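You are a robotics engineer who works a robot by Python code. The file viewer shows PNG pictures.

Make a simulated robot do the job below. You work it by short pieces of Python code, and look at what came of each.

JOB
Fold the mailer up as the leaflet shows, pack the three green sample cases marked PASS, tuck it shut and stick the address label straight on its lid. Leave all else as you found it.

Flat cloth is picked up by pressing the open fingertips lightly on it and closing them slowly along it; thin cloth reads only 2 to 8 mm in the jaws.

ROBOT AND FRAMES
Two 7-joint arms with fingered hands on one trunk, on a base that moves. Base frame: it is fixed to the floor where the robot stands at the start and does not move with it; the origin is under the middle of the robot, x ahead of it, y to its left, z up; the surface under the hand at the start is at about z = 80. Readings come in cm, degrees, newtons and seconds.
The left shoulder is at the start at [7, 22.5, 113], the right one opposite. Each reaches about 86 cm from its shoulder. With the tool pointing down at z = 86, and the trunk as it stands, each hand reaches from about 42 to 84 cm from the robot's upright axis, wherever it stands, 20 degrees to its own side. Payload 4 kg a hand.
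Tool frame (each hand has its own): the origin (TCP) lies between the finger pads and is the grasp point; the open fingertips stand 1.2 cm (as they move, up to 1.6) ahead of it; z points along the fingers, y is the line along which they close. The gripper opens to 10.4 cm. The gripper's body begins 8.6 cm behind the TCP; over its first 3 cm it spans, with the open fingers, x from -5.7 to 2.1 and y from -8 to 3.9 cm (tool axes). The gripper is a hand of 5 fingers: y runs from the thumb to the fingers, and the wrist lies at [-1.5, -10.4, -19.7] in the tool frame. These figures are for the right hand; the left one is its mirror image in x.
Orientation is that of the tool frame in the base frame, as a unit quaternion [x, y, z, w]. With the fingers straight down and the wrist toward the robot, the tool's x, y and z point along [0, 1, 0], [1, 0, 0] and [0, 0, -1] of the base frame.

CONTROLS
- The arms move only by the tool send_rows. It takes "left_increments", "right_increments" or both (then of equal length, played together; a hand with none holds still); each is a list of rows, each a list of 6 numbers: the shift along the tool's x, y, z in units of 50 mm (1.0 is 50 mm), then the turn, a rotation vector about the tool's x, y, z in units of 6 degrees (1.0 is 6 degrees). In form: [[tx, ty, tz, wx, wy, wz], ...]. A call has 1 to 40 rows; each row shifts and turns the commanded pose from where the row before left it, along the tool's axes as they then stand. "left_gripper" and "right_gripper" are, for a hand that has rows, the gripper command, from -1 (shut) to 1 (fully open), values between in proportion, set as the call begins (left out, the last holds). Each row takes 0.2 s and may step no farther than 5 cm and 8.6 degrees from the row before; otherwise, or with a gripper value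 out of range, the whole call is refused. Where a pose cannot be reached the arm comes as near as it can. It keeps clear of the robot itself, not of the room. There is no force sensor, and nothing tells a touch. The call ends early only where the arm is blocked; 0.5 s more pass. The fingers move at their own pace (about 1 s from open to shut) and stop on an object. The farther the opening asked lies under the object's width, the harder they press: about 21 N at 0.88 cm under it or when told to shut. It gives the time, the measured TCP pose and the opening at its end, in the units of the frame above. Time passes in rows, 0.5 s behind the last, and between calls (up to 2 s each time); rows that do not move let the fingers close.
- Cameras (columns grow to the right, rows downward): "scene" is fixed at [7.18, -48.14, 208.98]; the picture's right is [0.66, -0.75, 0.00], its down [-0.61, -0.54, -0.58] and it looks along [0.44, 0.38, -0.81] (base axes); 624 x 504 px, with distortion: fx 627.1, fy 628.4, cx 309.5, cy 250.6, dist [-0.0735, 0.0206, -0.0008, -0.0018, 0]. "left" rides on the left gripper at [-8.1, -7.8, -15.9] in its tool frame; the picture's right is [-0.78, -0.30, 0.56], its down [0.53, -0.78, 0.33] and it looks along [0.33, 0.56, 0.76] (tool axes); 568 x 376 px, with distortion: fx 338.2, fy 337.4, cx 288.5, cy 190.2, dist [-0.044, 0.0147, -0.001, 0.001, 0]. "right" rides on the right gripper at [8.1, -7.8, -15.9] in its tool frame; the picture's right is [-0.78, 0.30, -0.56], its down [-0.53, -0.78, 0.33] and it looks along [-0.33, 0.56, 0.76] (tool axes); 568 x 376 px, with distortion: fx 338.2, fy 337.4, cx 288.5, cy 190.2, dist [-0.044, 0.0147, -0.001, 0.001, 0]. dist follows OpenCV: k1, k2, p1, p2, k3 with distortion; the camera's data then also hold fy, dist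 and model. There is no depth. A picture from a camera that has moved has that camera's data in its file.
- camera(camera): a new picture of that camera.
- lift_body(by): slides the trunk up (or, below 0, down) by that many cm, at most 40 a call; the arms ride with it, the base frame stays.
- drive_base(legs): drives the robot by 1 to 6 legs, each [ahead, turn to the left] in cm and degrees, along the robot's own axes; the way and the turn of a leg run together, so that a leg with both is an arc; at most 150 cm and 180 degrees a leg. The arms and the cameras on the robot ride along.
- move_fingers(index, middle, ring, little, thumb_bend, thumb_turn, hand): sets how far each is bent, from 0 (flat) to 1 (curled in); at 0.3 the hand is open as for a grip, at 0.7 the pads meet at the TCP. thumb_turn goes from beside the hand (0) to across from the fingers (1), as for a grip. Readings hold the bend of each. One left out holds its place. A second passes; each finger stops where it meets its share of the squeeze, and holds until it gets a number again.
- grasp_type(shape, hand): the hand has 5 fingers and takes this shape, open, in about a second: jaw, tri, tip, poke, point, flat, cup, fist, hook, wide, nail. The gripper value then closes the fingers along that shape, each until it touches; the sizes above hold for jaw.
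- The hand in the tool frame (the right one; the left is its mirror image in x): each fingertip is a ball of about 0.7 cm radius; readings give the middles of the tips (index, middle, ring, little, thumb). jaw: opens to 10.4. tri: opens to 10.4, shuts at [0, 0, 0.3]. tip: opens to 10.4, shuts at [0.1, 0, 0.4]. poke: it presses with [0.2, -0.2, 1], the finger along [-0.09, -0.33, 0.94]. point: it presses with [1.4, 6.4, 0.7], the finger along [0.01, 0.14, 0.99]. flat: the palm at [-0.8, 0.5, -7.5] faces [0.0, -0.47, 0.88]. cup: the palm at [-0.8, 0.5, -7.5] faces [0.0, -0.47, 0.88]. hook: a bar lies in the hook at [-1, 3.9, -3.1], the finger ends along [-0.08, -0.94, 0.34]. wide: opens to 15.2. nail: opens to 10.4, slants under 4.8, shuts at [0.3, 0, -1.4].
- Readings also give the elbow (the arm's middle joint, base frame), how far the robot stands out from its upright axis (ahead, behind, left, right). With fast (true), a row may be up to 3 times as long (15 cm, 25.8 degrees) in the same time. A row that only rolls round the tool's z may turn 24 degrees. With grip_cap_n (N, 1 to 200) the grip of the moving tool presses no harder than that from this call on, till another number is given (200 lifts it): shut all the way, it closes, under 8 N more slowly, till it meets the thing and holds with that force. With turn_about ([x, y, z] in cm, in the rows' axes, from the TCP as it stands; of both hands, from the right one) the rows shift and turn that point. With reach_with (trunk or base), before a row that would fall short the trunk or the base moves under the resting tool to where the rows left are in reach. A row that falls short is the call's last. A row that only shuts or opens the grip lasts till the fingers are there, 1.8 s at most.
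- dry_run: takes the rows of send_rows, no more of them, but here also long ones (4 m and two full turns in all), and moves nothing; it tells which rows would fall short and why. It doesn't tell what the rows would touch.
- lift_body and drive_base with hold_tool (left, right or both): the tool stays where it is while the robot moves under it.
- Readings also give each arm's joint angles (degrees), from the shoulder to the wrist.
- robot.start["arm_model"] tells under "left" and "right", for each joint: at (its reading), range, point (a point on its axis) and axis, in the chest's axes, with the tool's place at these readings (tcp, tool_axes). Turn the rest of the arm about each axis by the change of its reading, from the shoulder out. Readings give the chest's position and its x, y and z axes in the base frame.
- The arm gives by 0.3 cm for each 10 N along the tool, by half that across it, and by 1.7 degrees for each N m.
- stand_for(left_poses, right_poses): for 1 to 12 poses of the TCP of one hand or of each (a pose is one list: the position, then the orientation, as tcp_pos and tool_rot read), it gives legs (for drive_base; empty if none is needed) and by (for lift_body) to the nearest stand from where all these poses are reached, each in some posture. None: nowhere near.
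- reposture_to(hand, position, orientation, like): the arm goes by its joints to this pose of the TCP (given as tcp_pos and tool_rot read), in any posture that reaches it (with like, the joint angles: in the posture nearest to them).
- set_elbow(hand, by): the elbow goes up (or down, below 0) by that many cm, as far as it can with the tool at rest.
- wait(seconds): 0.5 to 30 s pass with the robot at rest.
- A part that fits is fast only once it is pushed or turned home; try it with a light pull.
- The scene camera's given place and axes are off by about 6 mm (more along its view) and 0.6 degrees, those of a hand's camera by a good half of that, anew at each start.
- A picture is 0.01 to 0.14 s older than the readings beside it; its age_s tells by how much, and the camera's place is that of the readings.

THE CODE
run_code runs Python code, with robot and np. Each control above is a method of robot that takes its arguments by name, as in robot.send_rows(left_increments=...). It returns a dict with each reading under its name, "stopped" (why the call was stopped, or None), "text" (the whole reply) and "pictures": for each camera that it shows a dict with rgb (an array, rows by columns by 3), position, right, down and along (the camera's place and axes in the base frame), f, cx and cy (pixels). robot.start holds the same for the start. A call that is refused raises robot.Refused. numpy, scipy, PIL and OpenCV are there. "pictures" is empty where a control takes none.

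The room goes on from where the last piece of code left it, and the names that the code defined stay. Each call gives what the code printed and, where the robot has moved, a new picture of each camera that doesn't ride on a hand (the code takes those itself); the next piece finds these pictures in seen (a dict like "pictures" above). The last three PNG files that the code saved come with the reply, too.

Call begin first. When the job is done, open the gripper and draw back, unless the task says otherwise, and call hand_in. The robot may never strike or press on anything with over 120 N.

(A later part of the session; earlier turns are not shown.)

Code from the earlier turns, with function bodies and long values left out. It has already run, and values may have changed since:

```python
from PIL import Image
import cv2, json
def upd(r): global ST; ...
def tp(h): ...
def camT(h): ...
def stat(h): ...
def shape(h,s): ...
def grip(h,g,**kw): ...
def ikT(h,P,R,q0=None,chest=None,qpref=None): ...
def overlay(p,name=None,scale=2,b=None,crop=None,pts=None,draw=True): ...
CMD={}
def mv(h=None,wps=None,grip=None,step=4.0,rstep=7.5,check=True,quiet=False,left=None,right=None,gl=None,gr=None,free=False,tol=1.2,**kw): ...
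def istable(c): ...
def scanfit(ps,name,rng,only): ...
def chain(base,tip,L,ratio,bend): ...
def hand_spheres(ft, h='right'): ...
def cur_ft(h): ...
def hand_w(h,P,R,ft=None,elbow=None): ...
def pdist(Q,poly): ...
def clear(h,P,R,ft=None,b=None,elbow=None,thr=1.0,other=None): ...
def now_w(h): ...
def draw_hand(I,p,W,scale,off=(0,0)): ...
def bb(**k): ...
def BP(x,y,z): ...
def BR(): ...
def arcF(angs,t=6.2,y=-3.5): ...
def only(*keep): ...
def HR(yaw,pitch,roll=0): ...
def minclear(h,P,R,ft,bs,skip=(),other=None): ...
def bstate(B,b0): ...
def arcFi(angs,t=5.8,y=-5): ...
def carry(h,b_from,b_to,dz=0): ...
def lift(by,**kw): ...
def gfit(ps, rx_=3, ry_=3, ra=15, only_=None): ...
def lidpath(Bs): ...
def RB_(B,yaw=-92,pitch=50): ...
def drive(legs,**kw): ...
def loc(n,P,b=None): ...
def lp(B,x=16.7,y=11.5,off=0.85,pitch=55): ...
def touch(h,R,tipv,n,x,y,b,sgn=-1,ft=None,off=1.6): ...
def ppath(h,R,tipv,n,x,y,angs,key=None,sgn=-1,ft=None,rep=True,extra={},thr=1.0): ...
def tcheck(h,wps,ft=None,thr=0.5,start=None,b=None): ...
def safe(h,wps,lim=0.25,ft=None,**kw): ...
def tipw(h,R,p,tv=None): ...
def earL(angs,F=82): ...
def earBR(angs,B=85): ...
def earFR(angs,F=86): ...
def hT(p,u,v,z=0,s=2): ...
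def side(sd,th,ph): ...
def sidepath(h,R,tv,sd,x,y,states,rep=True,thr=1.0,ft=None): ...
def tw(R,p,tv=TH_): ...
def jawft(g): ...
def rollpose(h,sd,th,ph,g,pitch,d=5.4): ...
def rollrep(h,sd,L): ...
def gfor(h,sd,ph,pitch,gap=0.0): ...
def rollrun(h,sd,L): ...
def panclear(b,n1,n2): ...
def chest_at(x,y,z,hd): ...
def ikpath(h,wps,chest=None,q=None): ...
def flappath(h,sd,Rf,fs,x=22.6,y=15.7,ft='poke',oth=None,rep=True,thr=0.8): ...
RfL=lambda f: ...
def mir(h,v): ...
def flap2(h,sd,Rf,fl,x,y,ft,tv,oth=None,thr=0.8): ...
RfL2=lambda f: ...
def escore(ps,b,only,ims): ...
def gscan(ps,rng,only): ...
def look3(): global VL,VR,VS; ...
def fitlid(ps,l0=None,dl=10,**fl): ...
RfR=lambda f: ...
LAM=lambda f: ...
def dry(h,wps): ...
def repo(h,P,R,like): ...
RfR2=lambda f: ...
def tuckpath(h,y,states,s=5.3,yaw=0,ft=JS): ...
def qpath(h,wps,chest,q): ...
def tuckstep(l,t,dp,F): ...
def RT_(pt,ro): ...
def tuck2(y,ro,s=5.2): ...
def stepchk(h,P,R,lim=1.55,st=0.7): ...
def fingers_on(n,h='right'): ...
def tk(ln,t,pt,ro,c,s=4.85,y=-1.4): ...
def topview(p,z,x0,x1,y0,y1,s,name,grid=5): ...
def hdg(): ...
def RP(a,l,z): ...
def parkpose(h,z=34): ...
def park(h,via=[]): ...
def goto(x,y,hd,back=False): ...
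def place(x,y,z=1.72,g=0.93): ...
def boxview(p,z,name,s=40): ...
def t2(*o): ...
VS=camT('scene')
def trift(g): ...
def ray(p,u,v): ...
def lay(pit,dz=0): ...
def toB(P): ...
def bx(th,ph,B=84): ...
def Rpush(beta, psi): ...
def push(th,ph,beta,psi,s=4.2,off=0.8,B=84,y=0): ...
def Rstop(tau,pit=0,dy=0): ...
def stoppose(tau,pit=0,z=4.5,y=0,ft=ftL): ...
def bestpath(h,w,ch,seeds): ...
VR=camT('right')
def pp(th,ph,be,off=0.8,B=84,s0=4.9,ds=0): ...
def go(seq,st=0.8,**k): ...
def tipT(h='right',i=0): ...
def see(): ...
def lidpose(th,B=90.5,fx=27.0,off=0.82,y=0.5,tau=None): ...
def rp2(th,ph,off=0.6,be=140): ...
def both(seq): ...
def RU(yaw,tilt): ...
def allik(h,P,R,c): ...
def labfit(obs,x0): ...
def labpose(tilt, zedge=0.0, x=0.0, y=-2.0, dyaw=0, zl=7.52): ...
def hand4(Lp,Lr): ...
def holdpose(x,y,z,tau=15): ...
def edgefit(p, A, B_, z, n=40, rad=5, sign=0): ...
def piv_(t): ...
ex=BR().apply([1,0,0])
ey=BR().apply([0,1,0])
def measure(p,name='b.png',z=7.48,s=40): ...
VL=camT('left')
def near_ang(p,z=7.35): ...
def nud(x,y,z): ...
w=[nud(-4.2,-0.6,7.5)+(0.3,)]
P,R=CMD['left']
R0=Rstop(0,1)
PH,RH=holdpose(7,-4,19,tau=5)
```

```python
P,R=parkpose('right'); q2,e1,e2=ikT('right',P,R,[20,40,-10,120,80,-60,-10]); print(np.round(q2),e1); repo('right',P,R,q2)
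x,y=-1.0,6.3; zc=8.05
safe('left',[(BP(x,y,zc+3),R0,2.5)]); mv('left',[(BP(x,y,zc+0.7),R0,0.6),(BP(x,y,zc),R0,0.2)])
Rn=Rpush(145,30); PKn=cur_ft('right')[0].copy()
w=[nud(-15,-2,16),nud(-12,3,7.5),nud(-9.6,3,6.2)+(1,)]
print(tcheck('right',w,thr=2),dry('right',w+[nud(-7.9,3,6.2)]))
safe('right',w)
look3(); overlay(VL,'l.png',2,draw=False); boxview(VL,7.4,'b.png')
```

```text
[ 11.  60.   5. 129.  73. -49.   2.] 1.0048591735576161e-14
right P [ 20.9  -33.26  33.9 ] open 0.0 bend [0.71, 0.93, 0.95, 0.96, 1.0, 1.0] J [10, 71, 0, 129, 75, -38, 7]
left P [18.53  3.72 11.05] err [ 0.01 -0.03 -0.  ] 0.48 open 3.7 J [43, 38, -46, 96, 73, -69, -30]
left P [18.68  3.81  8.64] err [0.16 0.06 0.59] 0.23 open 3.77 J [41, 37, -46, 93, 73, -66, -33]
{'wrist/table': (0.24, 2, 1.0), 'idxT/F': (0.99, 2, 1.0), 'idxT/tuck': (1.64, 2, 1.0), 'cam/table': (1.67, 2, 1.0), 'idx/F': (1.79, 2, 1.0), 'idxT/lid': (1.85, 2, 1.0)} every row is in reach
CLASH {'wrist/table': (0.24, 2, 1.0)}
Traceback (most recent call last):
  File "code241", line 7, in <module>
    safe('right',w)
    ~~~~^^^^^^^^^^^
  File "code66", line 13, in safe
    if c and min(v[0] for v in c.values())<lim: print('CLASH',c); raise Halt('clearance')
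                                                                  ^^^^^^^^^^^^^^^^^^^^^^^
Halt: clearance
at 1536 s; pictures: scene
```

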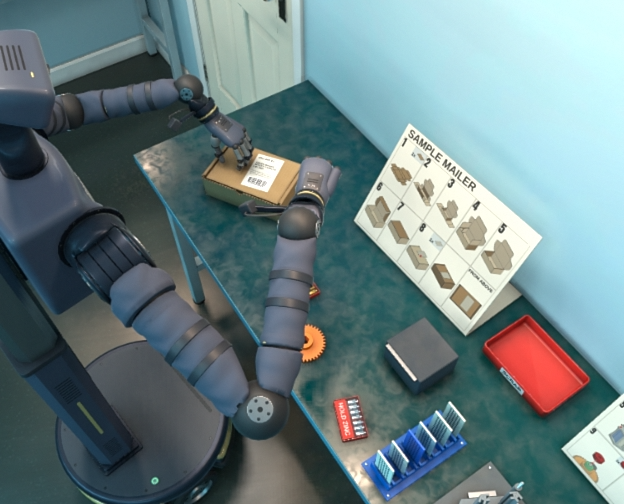

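```python
Rn=Rpush(135,40)
w=[nud(-14,-3,18),nud(-12,3,8),nud(-9.6,3,6.3)+(1,)]
print(tcheck('right',w+[nud(-8.6,3,6.3)],thr=2),dry('right',w+[nud(-7.9,3,6.3)]))
safe('right',w)
for x in (-8.7,-8.3,-8.0):
    mv('right',[nud(x,3,6.3)+(0.2,)],quiet=True); print(x,toB(tipT()).round(2),BR().inv().apply(tp('right')[0]-CMD['right'][0]).round(2))
look3(); overlay(VL,'l.png',2,draw=False); boxview(VL,7.4,'b.png')
```

```text
{'idxT/F': (-0.01, 3, 1.0), 'idx/F': (0.62, 3, 1.0), 'idxT/tuck': (0.64, 3, 1.0), 'idxT/lid': (0.92, 3, 1.0), 'idx/lid': (1.36, 3, 1.0), 'idx/tuck': (1.36, 3, 1.0)} every row is in reach
right P [12.85 -3.79  6.7 ] err [ 0.01 -0.06  0.11] 0.24 open 0.0 J [25, 32, -70, 97, 46, 13, -35]
-8.7 [-8.81  3.03  6.37] [-0.11  0.03  0.07]
-8.3 [-8.48  3.02  6.36] [-0.18  0.02  0.06]
-8.0 [-8.34  3.02  6.48] [-0.34  0.02  0.18]
at 1543 s; pictures: scene, l.png, b.png
```

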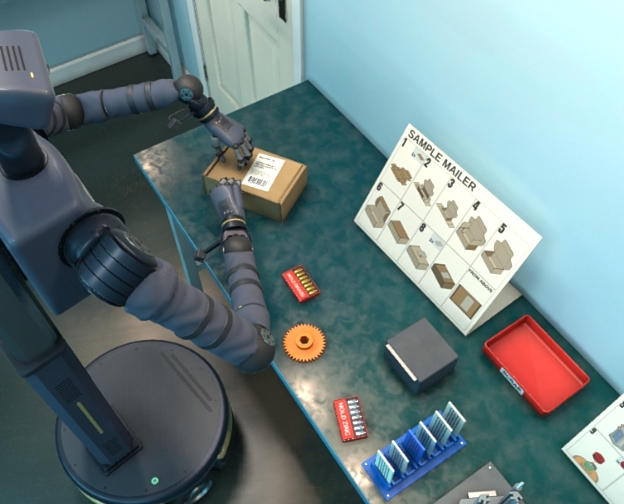

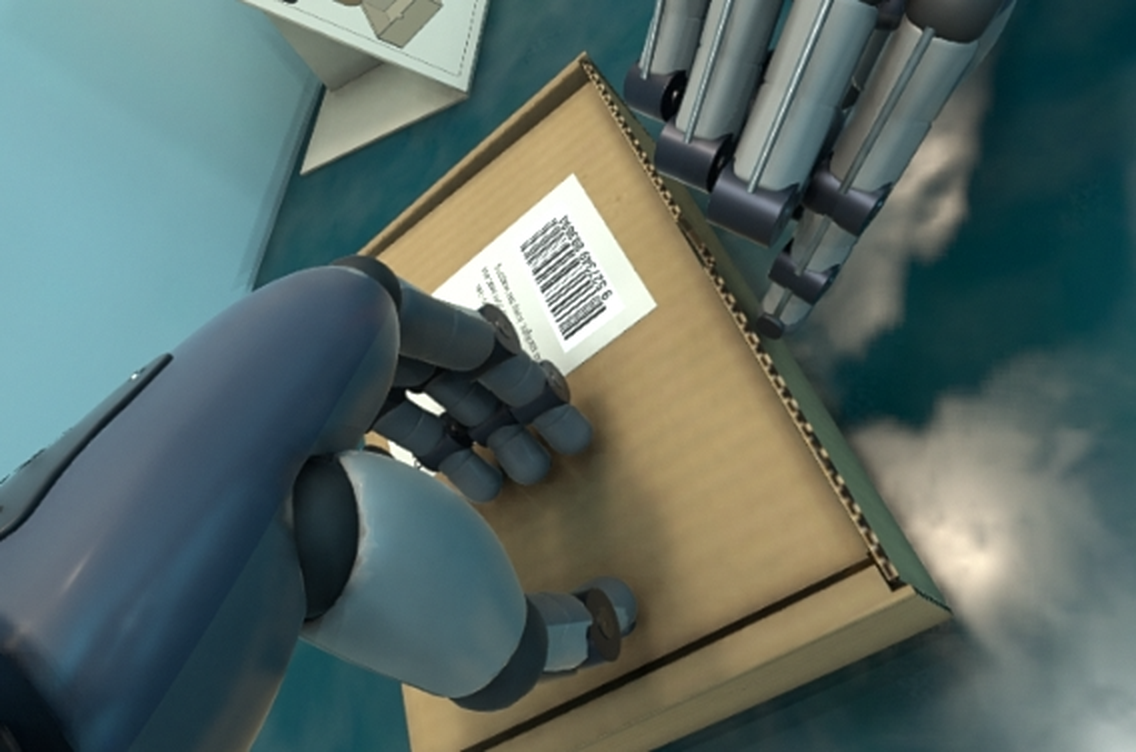

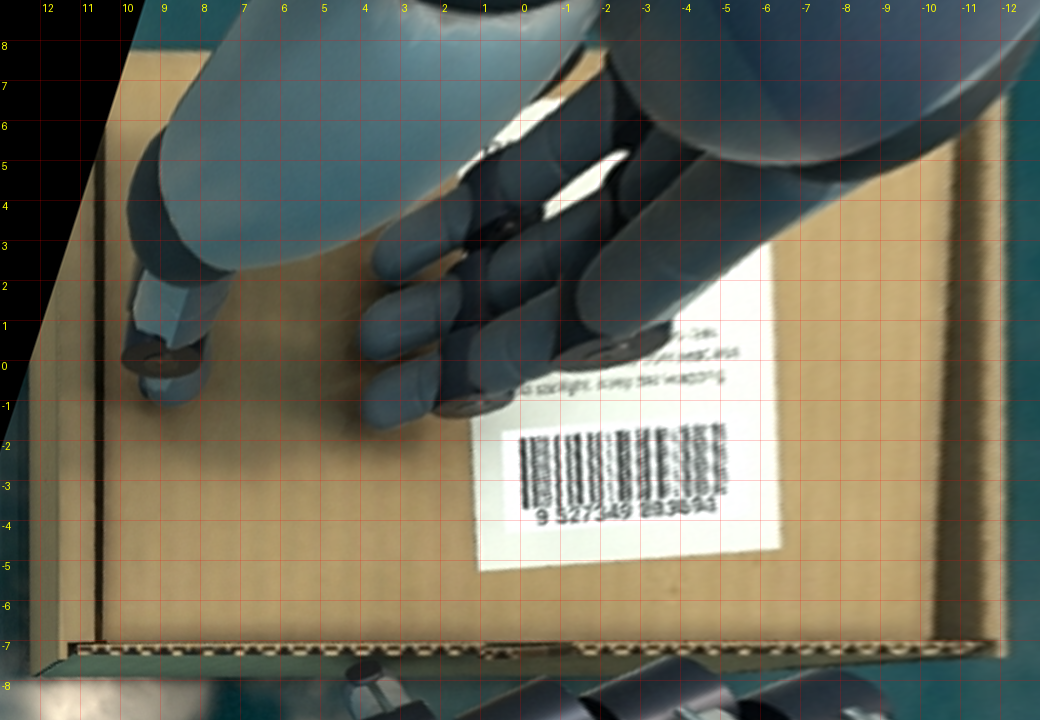

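```python
upd(robot.wait(seconds=25))
mv('right',[nud(-9.2,3,6.4)+(0.2,),nud(-12,3,8.5)+(1,)],free=True)
P,R=CMD['left']; mv('left',[(P+[0,0,1.0],R,0.2),(P+[0,0,3],R,0.8)],free=True)
PH,RH=holdpose(7,2,22,tau=0); safe('left',[(PH,RH,2.5)])
upd(robot.wait(seconds=10))
look3(); W=measure(VL); overlay(VR,'r.png',2,draw=False); overlay(VL,'l.png',2,draw=False)
```

```text
right P [10.91 -4.92  8.73] err [ 0.13  0.04 -0.06] 0.24 open 0.0 J [19, 34, -64, 105, 45, 8, -38]
left P [18.52  3.83 11.02] err [-0.    0.08 -0.03] 0.05 open 3.74 J [43, 38, -45, 96, 73, -69, -30]
left P [27.61  4.06 22.27] err [ 0.01 -0.14 -0.09] 0.38 open 3.74 J [63, 27, -45, 75, 78, -81, -34]
rect c 0.95 -2.27 size 11.44 7.66 yaw 4.14
at 1585 s; pictures: scene, b.png, r.png, l.png
```

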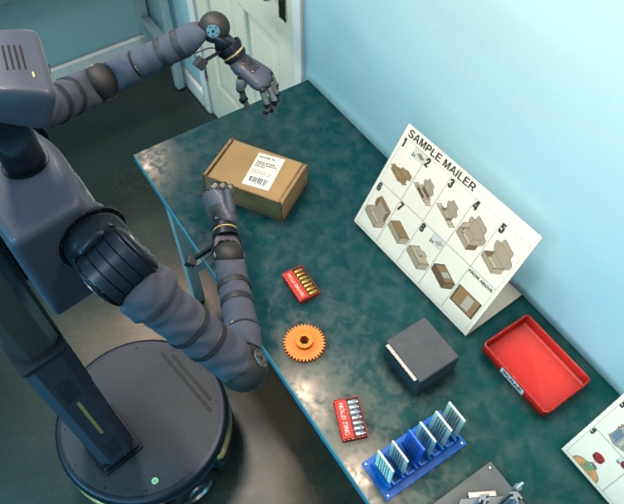

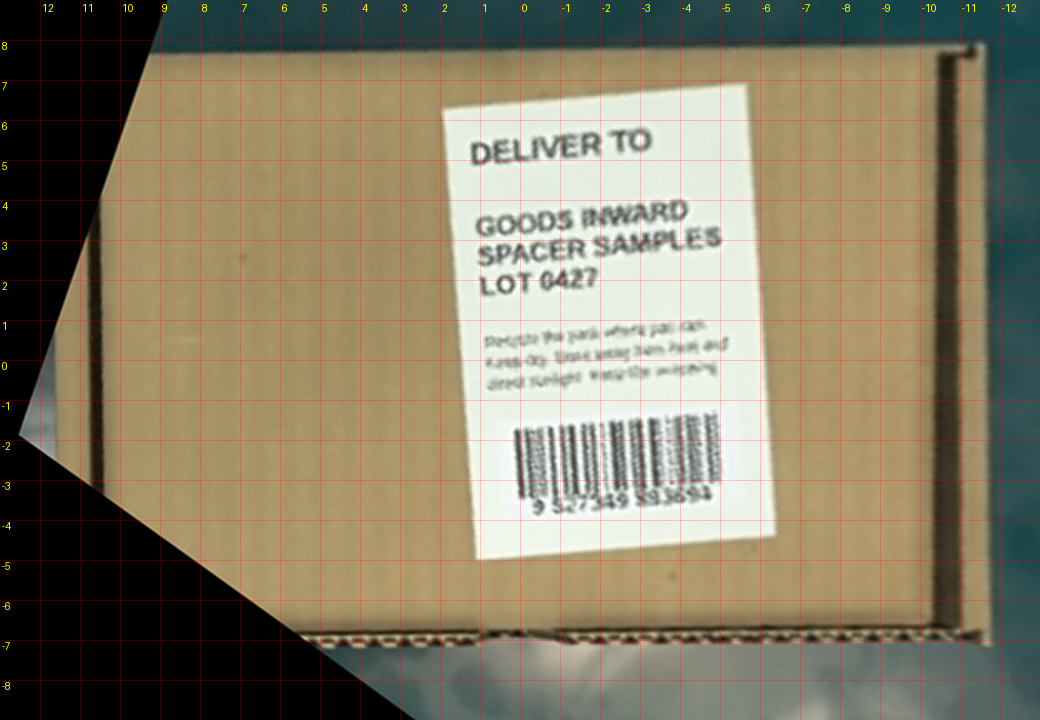

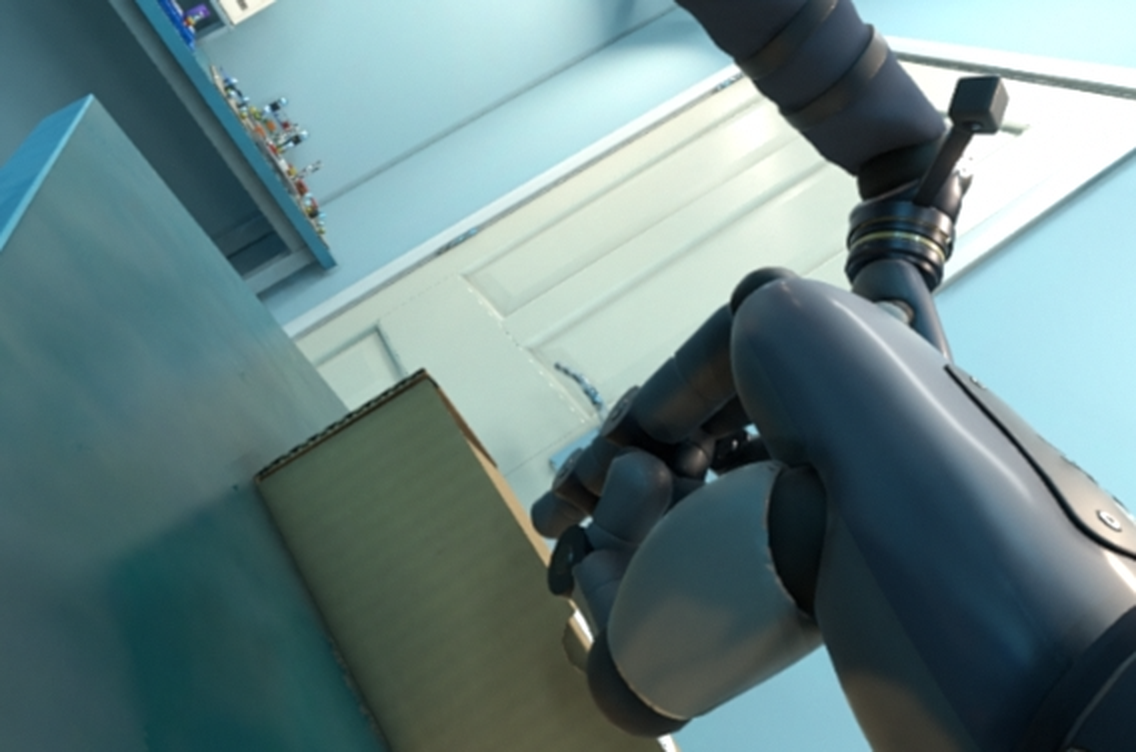

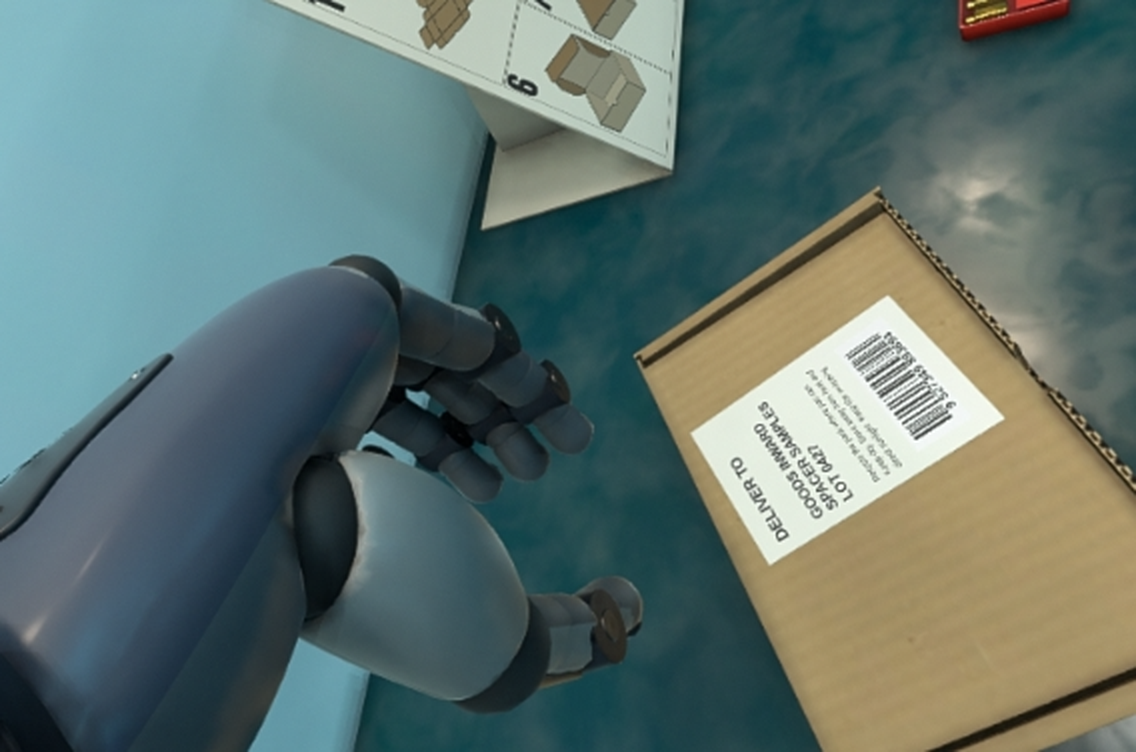

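```python
P,R=CMD['right']
park('right',via=[(P-2*ex-4*ey+[0,0,12],R)])
park('left',via=[(CMD['left'][0]+[-3,3,8],CMD['left'][1])])
shape('right','jaw'); grip('right',1,grip_cap_n=200); grip('left',1)
drive([[-12,0]])
A=camT('scene'); upd(robot.wait(seconds=30)); Z=camT('scene')
stat('right'); stat('left')
a=robot.start['pictures']['scene']['rgb']
Image.fromarray(np.hstack([a,Z['rgb']])).resize((1872,756),Image.LANCZOS).save('cmp.png')
d=np.abs(cv2.GaussianBlur(a,(0,0),1).astype(int)-cv2.GaussianBlur(Z['rgb'],(0,0),1).astype(int)).max(2)
Image.fromarray(np.clip(d*3,0,255).astype(np.uint8)).resize((936,756)).save('diff.png')
Image.fromarray(np.hstack([A['rgb'][120:240,190:330],Z['rgb'][120:240,190:330]])).resize((1680,720),Image.LANCZOS).save('s.png')
```

```text
right P [ 20.8  -33.34  34.03] err [-0.08 -0.08  0.03] 0.18 open 0.0 J [11, 64, 4, 129, 74, -45, 4]
left P [13.02 14.18 34.02] err [-0.16  0.02  0.02] 0.05 open 3.74 J [9, 67, 4, 130, 75, -42, 5]
chest [-44.4 -19.3  44.2] 9.1
right P [  8.81 -35.1   33.92] open 9.77 bend [0.32, 0.3, 0.3, 0.3, 0.34, 0.97] J [10, 63, 4, 130, 74, -46, 3]
left P [ 1.12 12.46 33.94] open 9.56 bend [0.31, 0.3, 0.3, 0.32, 0.34, 0.97] J [8, 67, 4, 130, 75, -42, 4]
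at 1631 s; pictures: scene, cmp.png, diff.png, s.png
```

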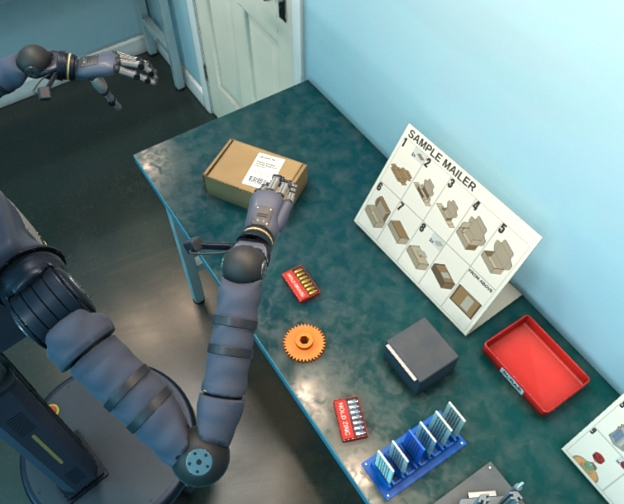

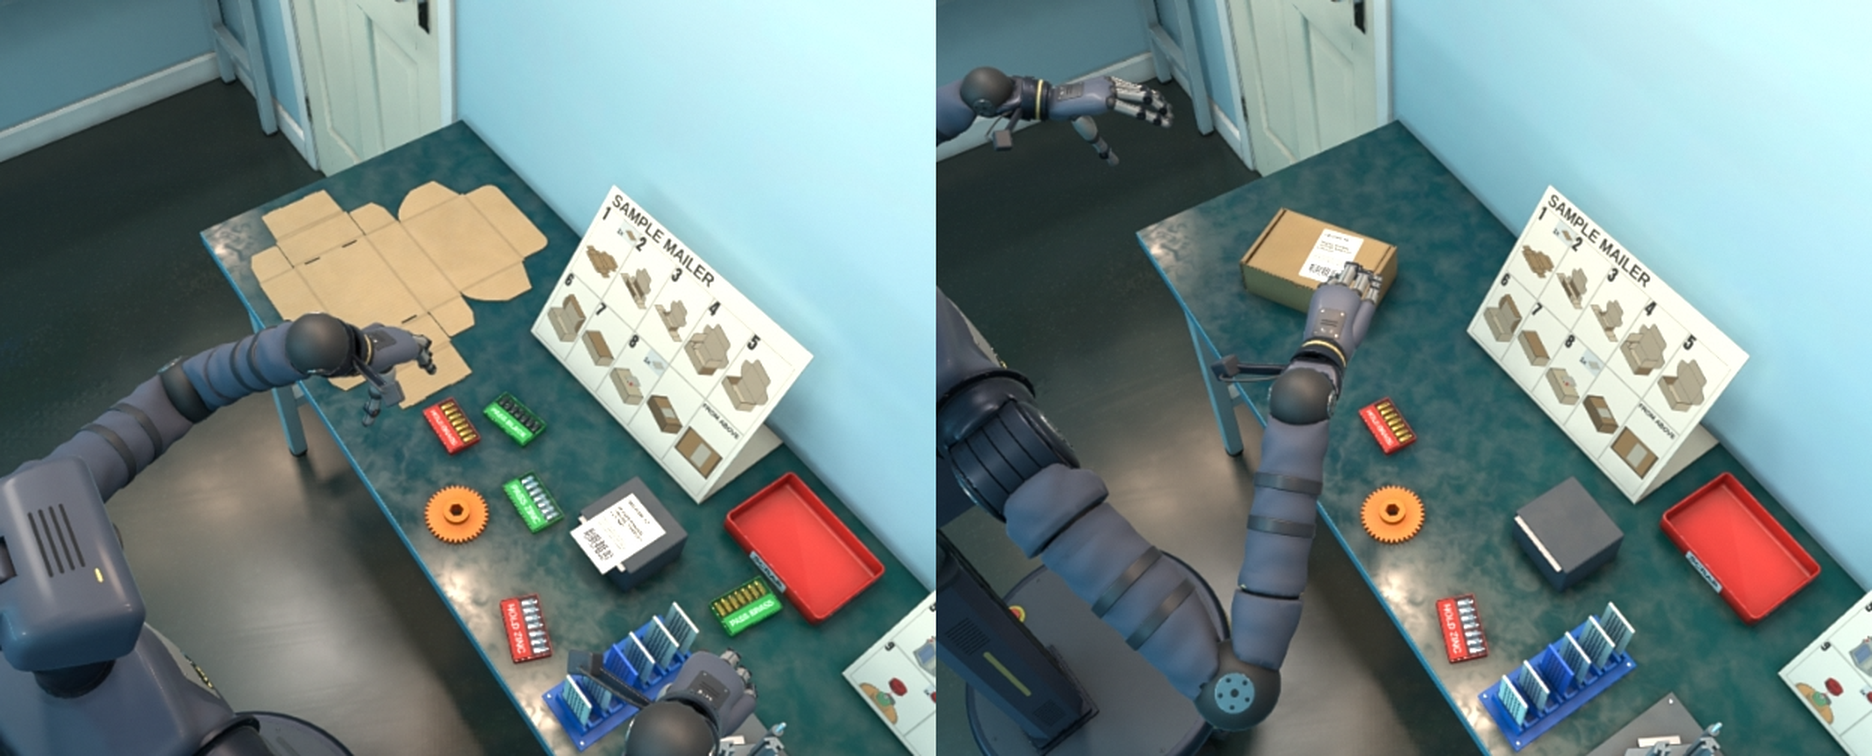

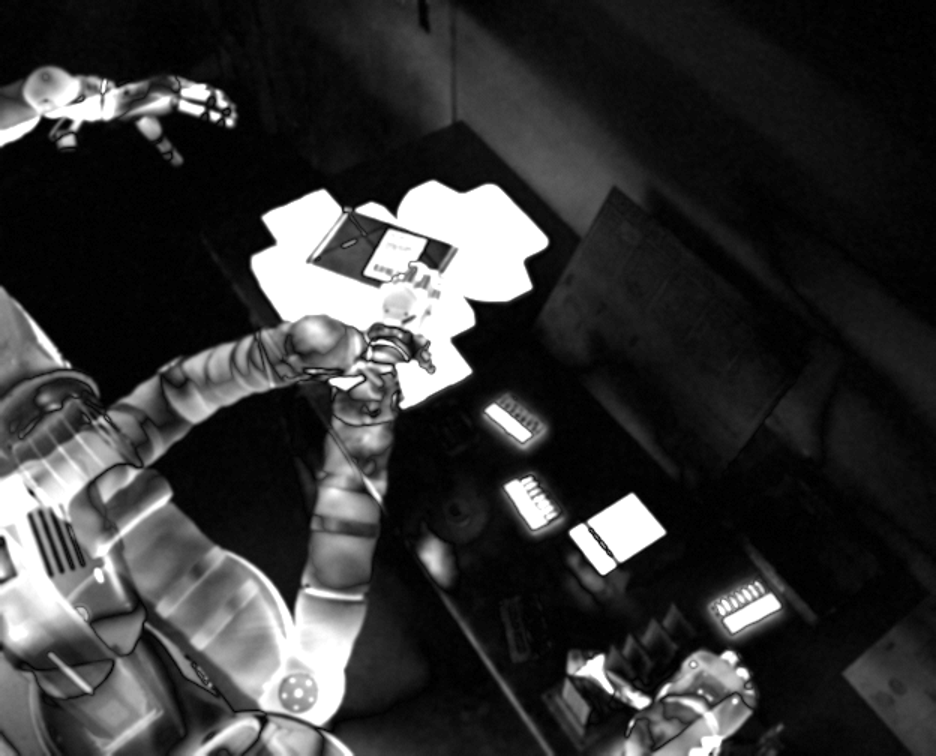

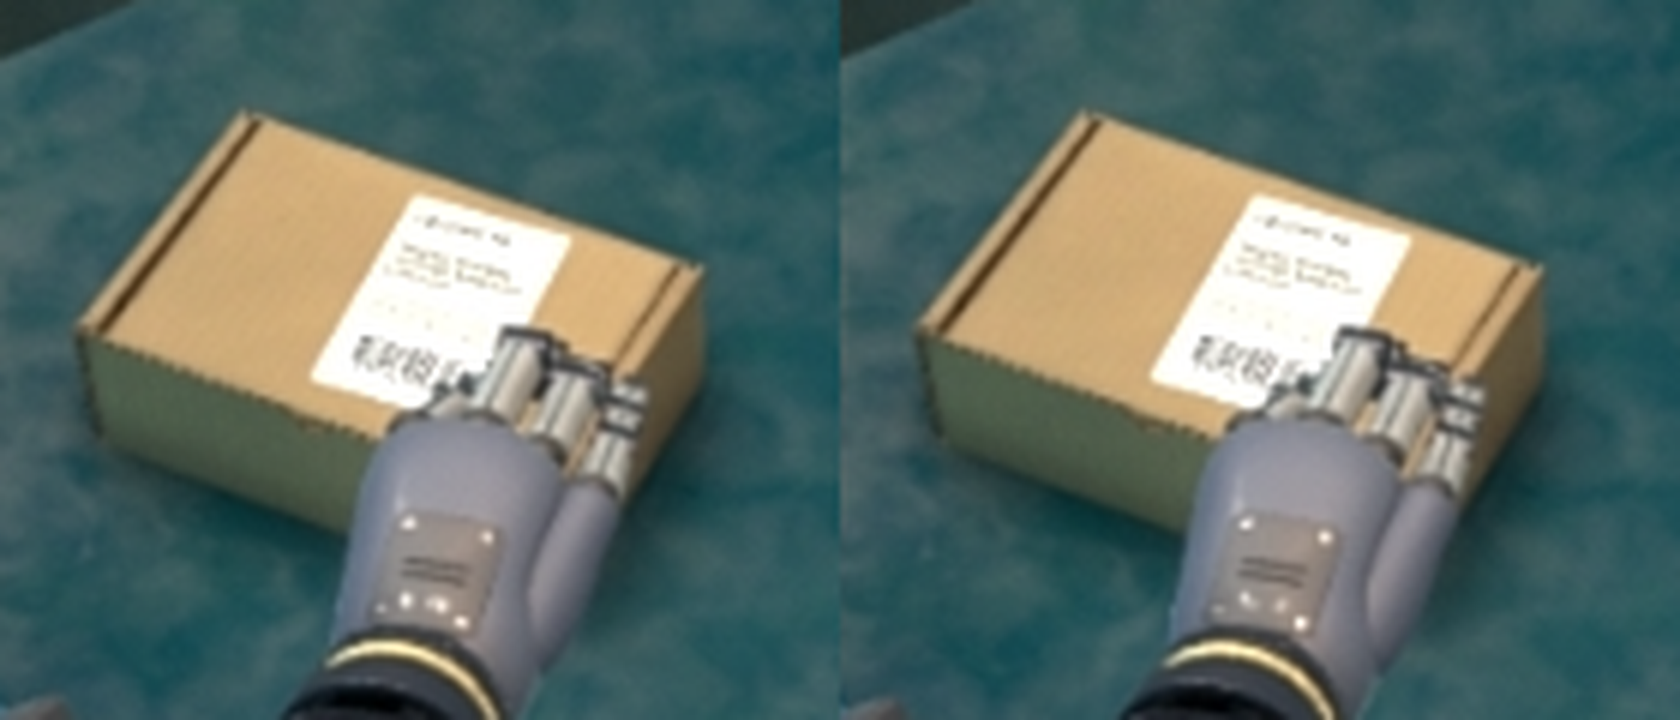

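Request:
hand_in()

```text
Handed in.
```

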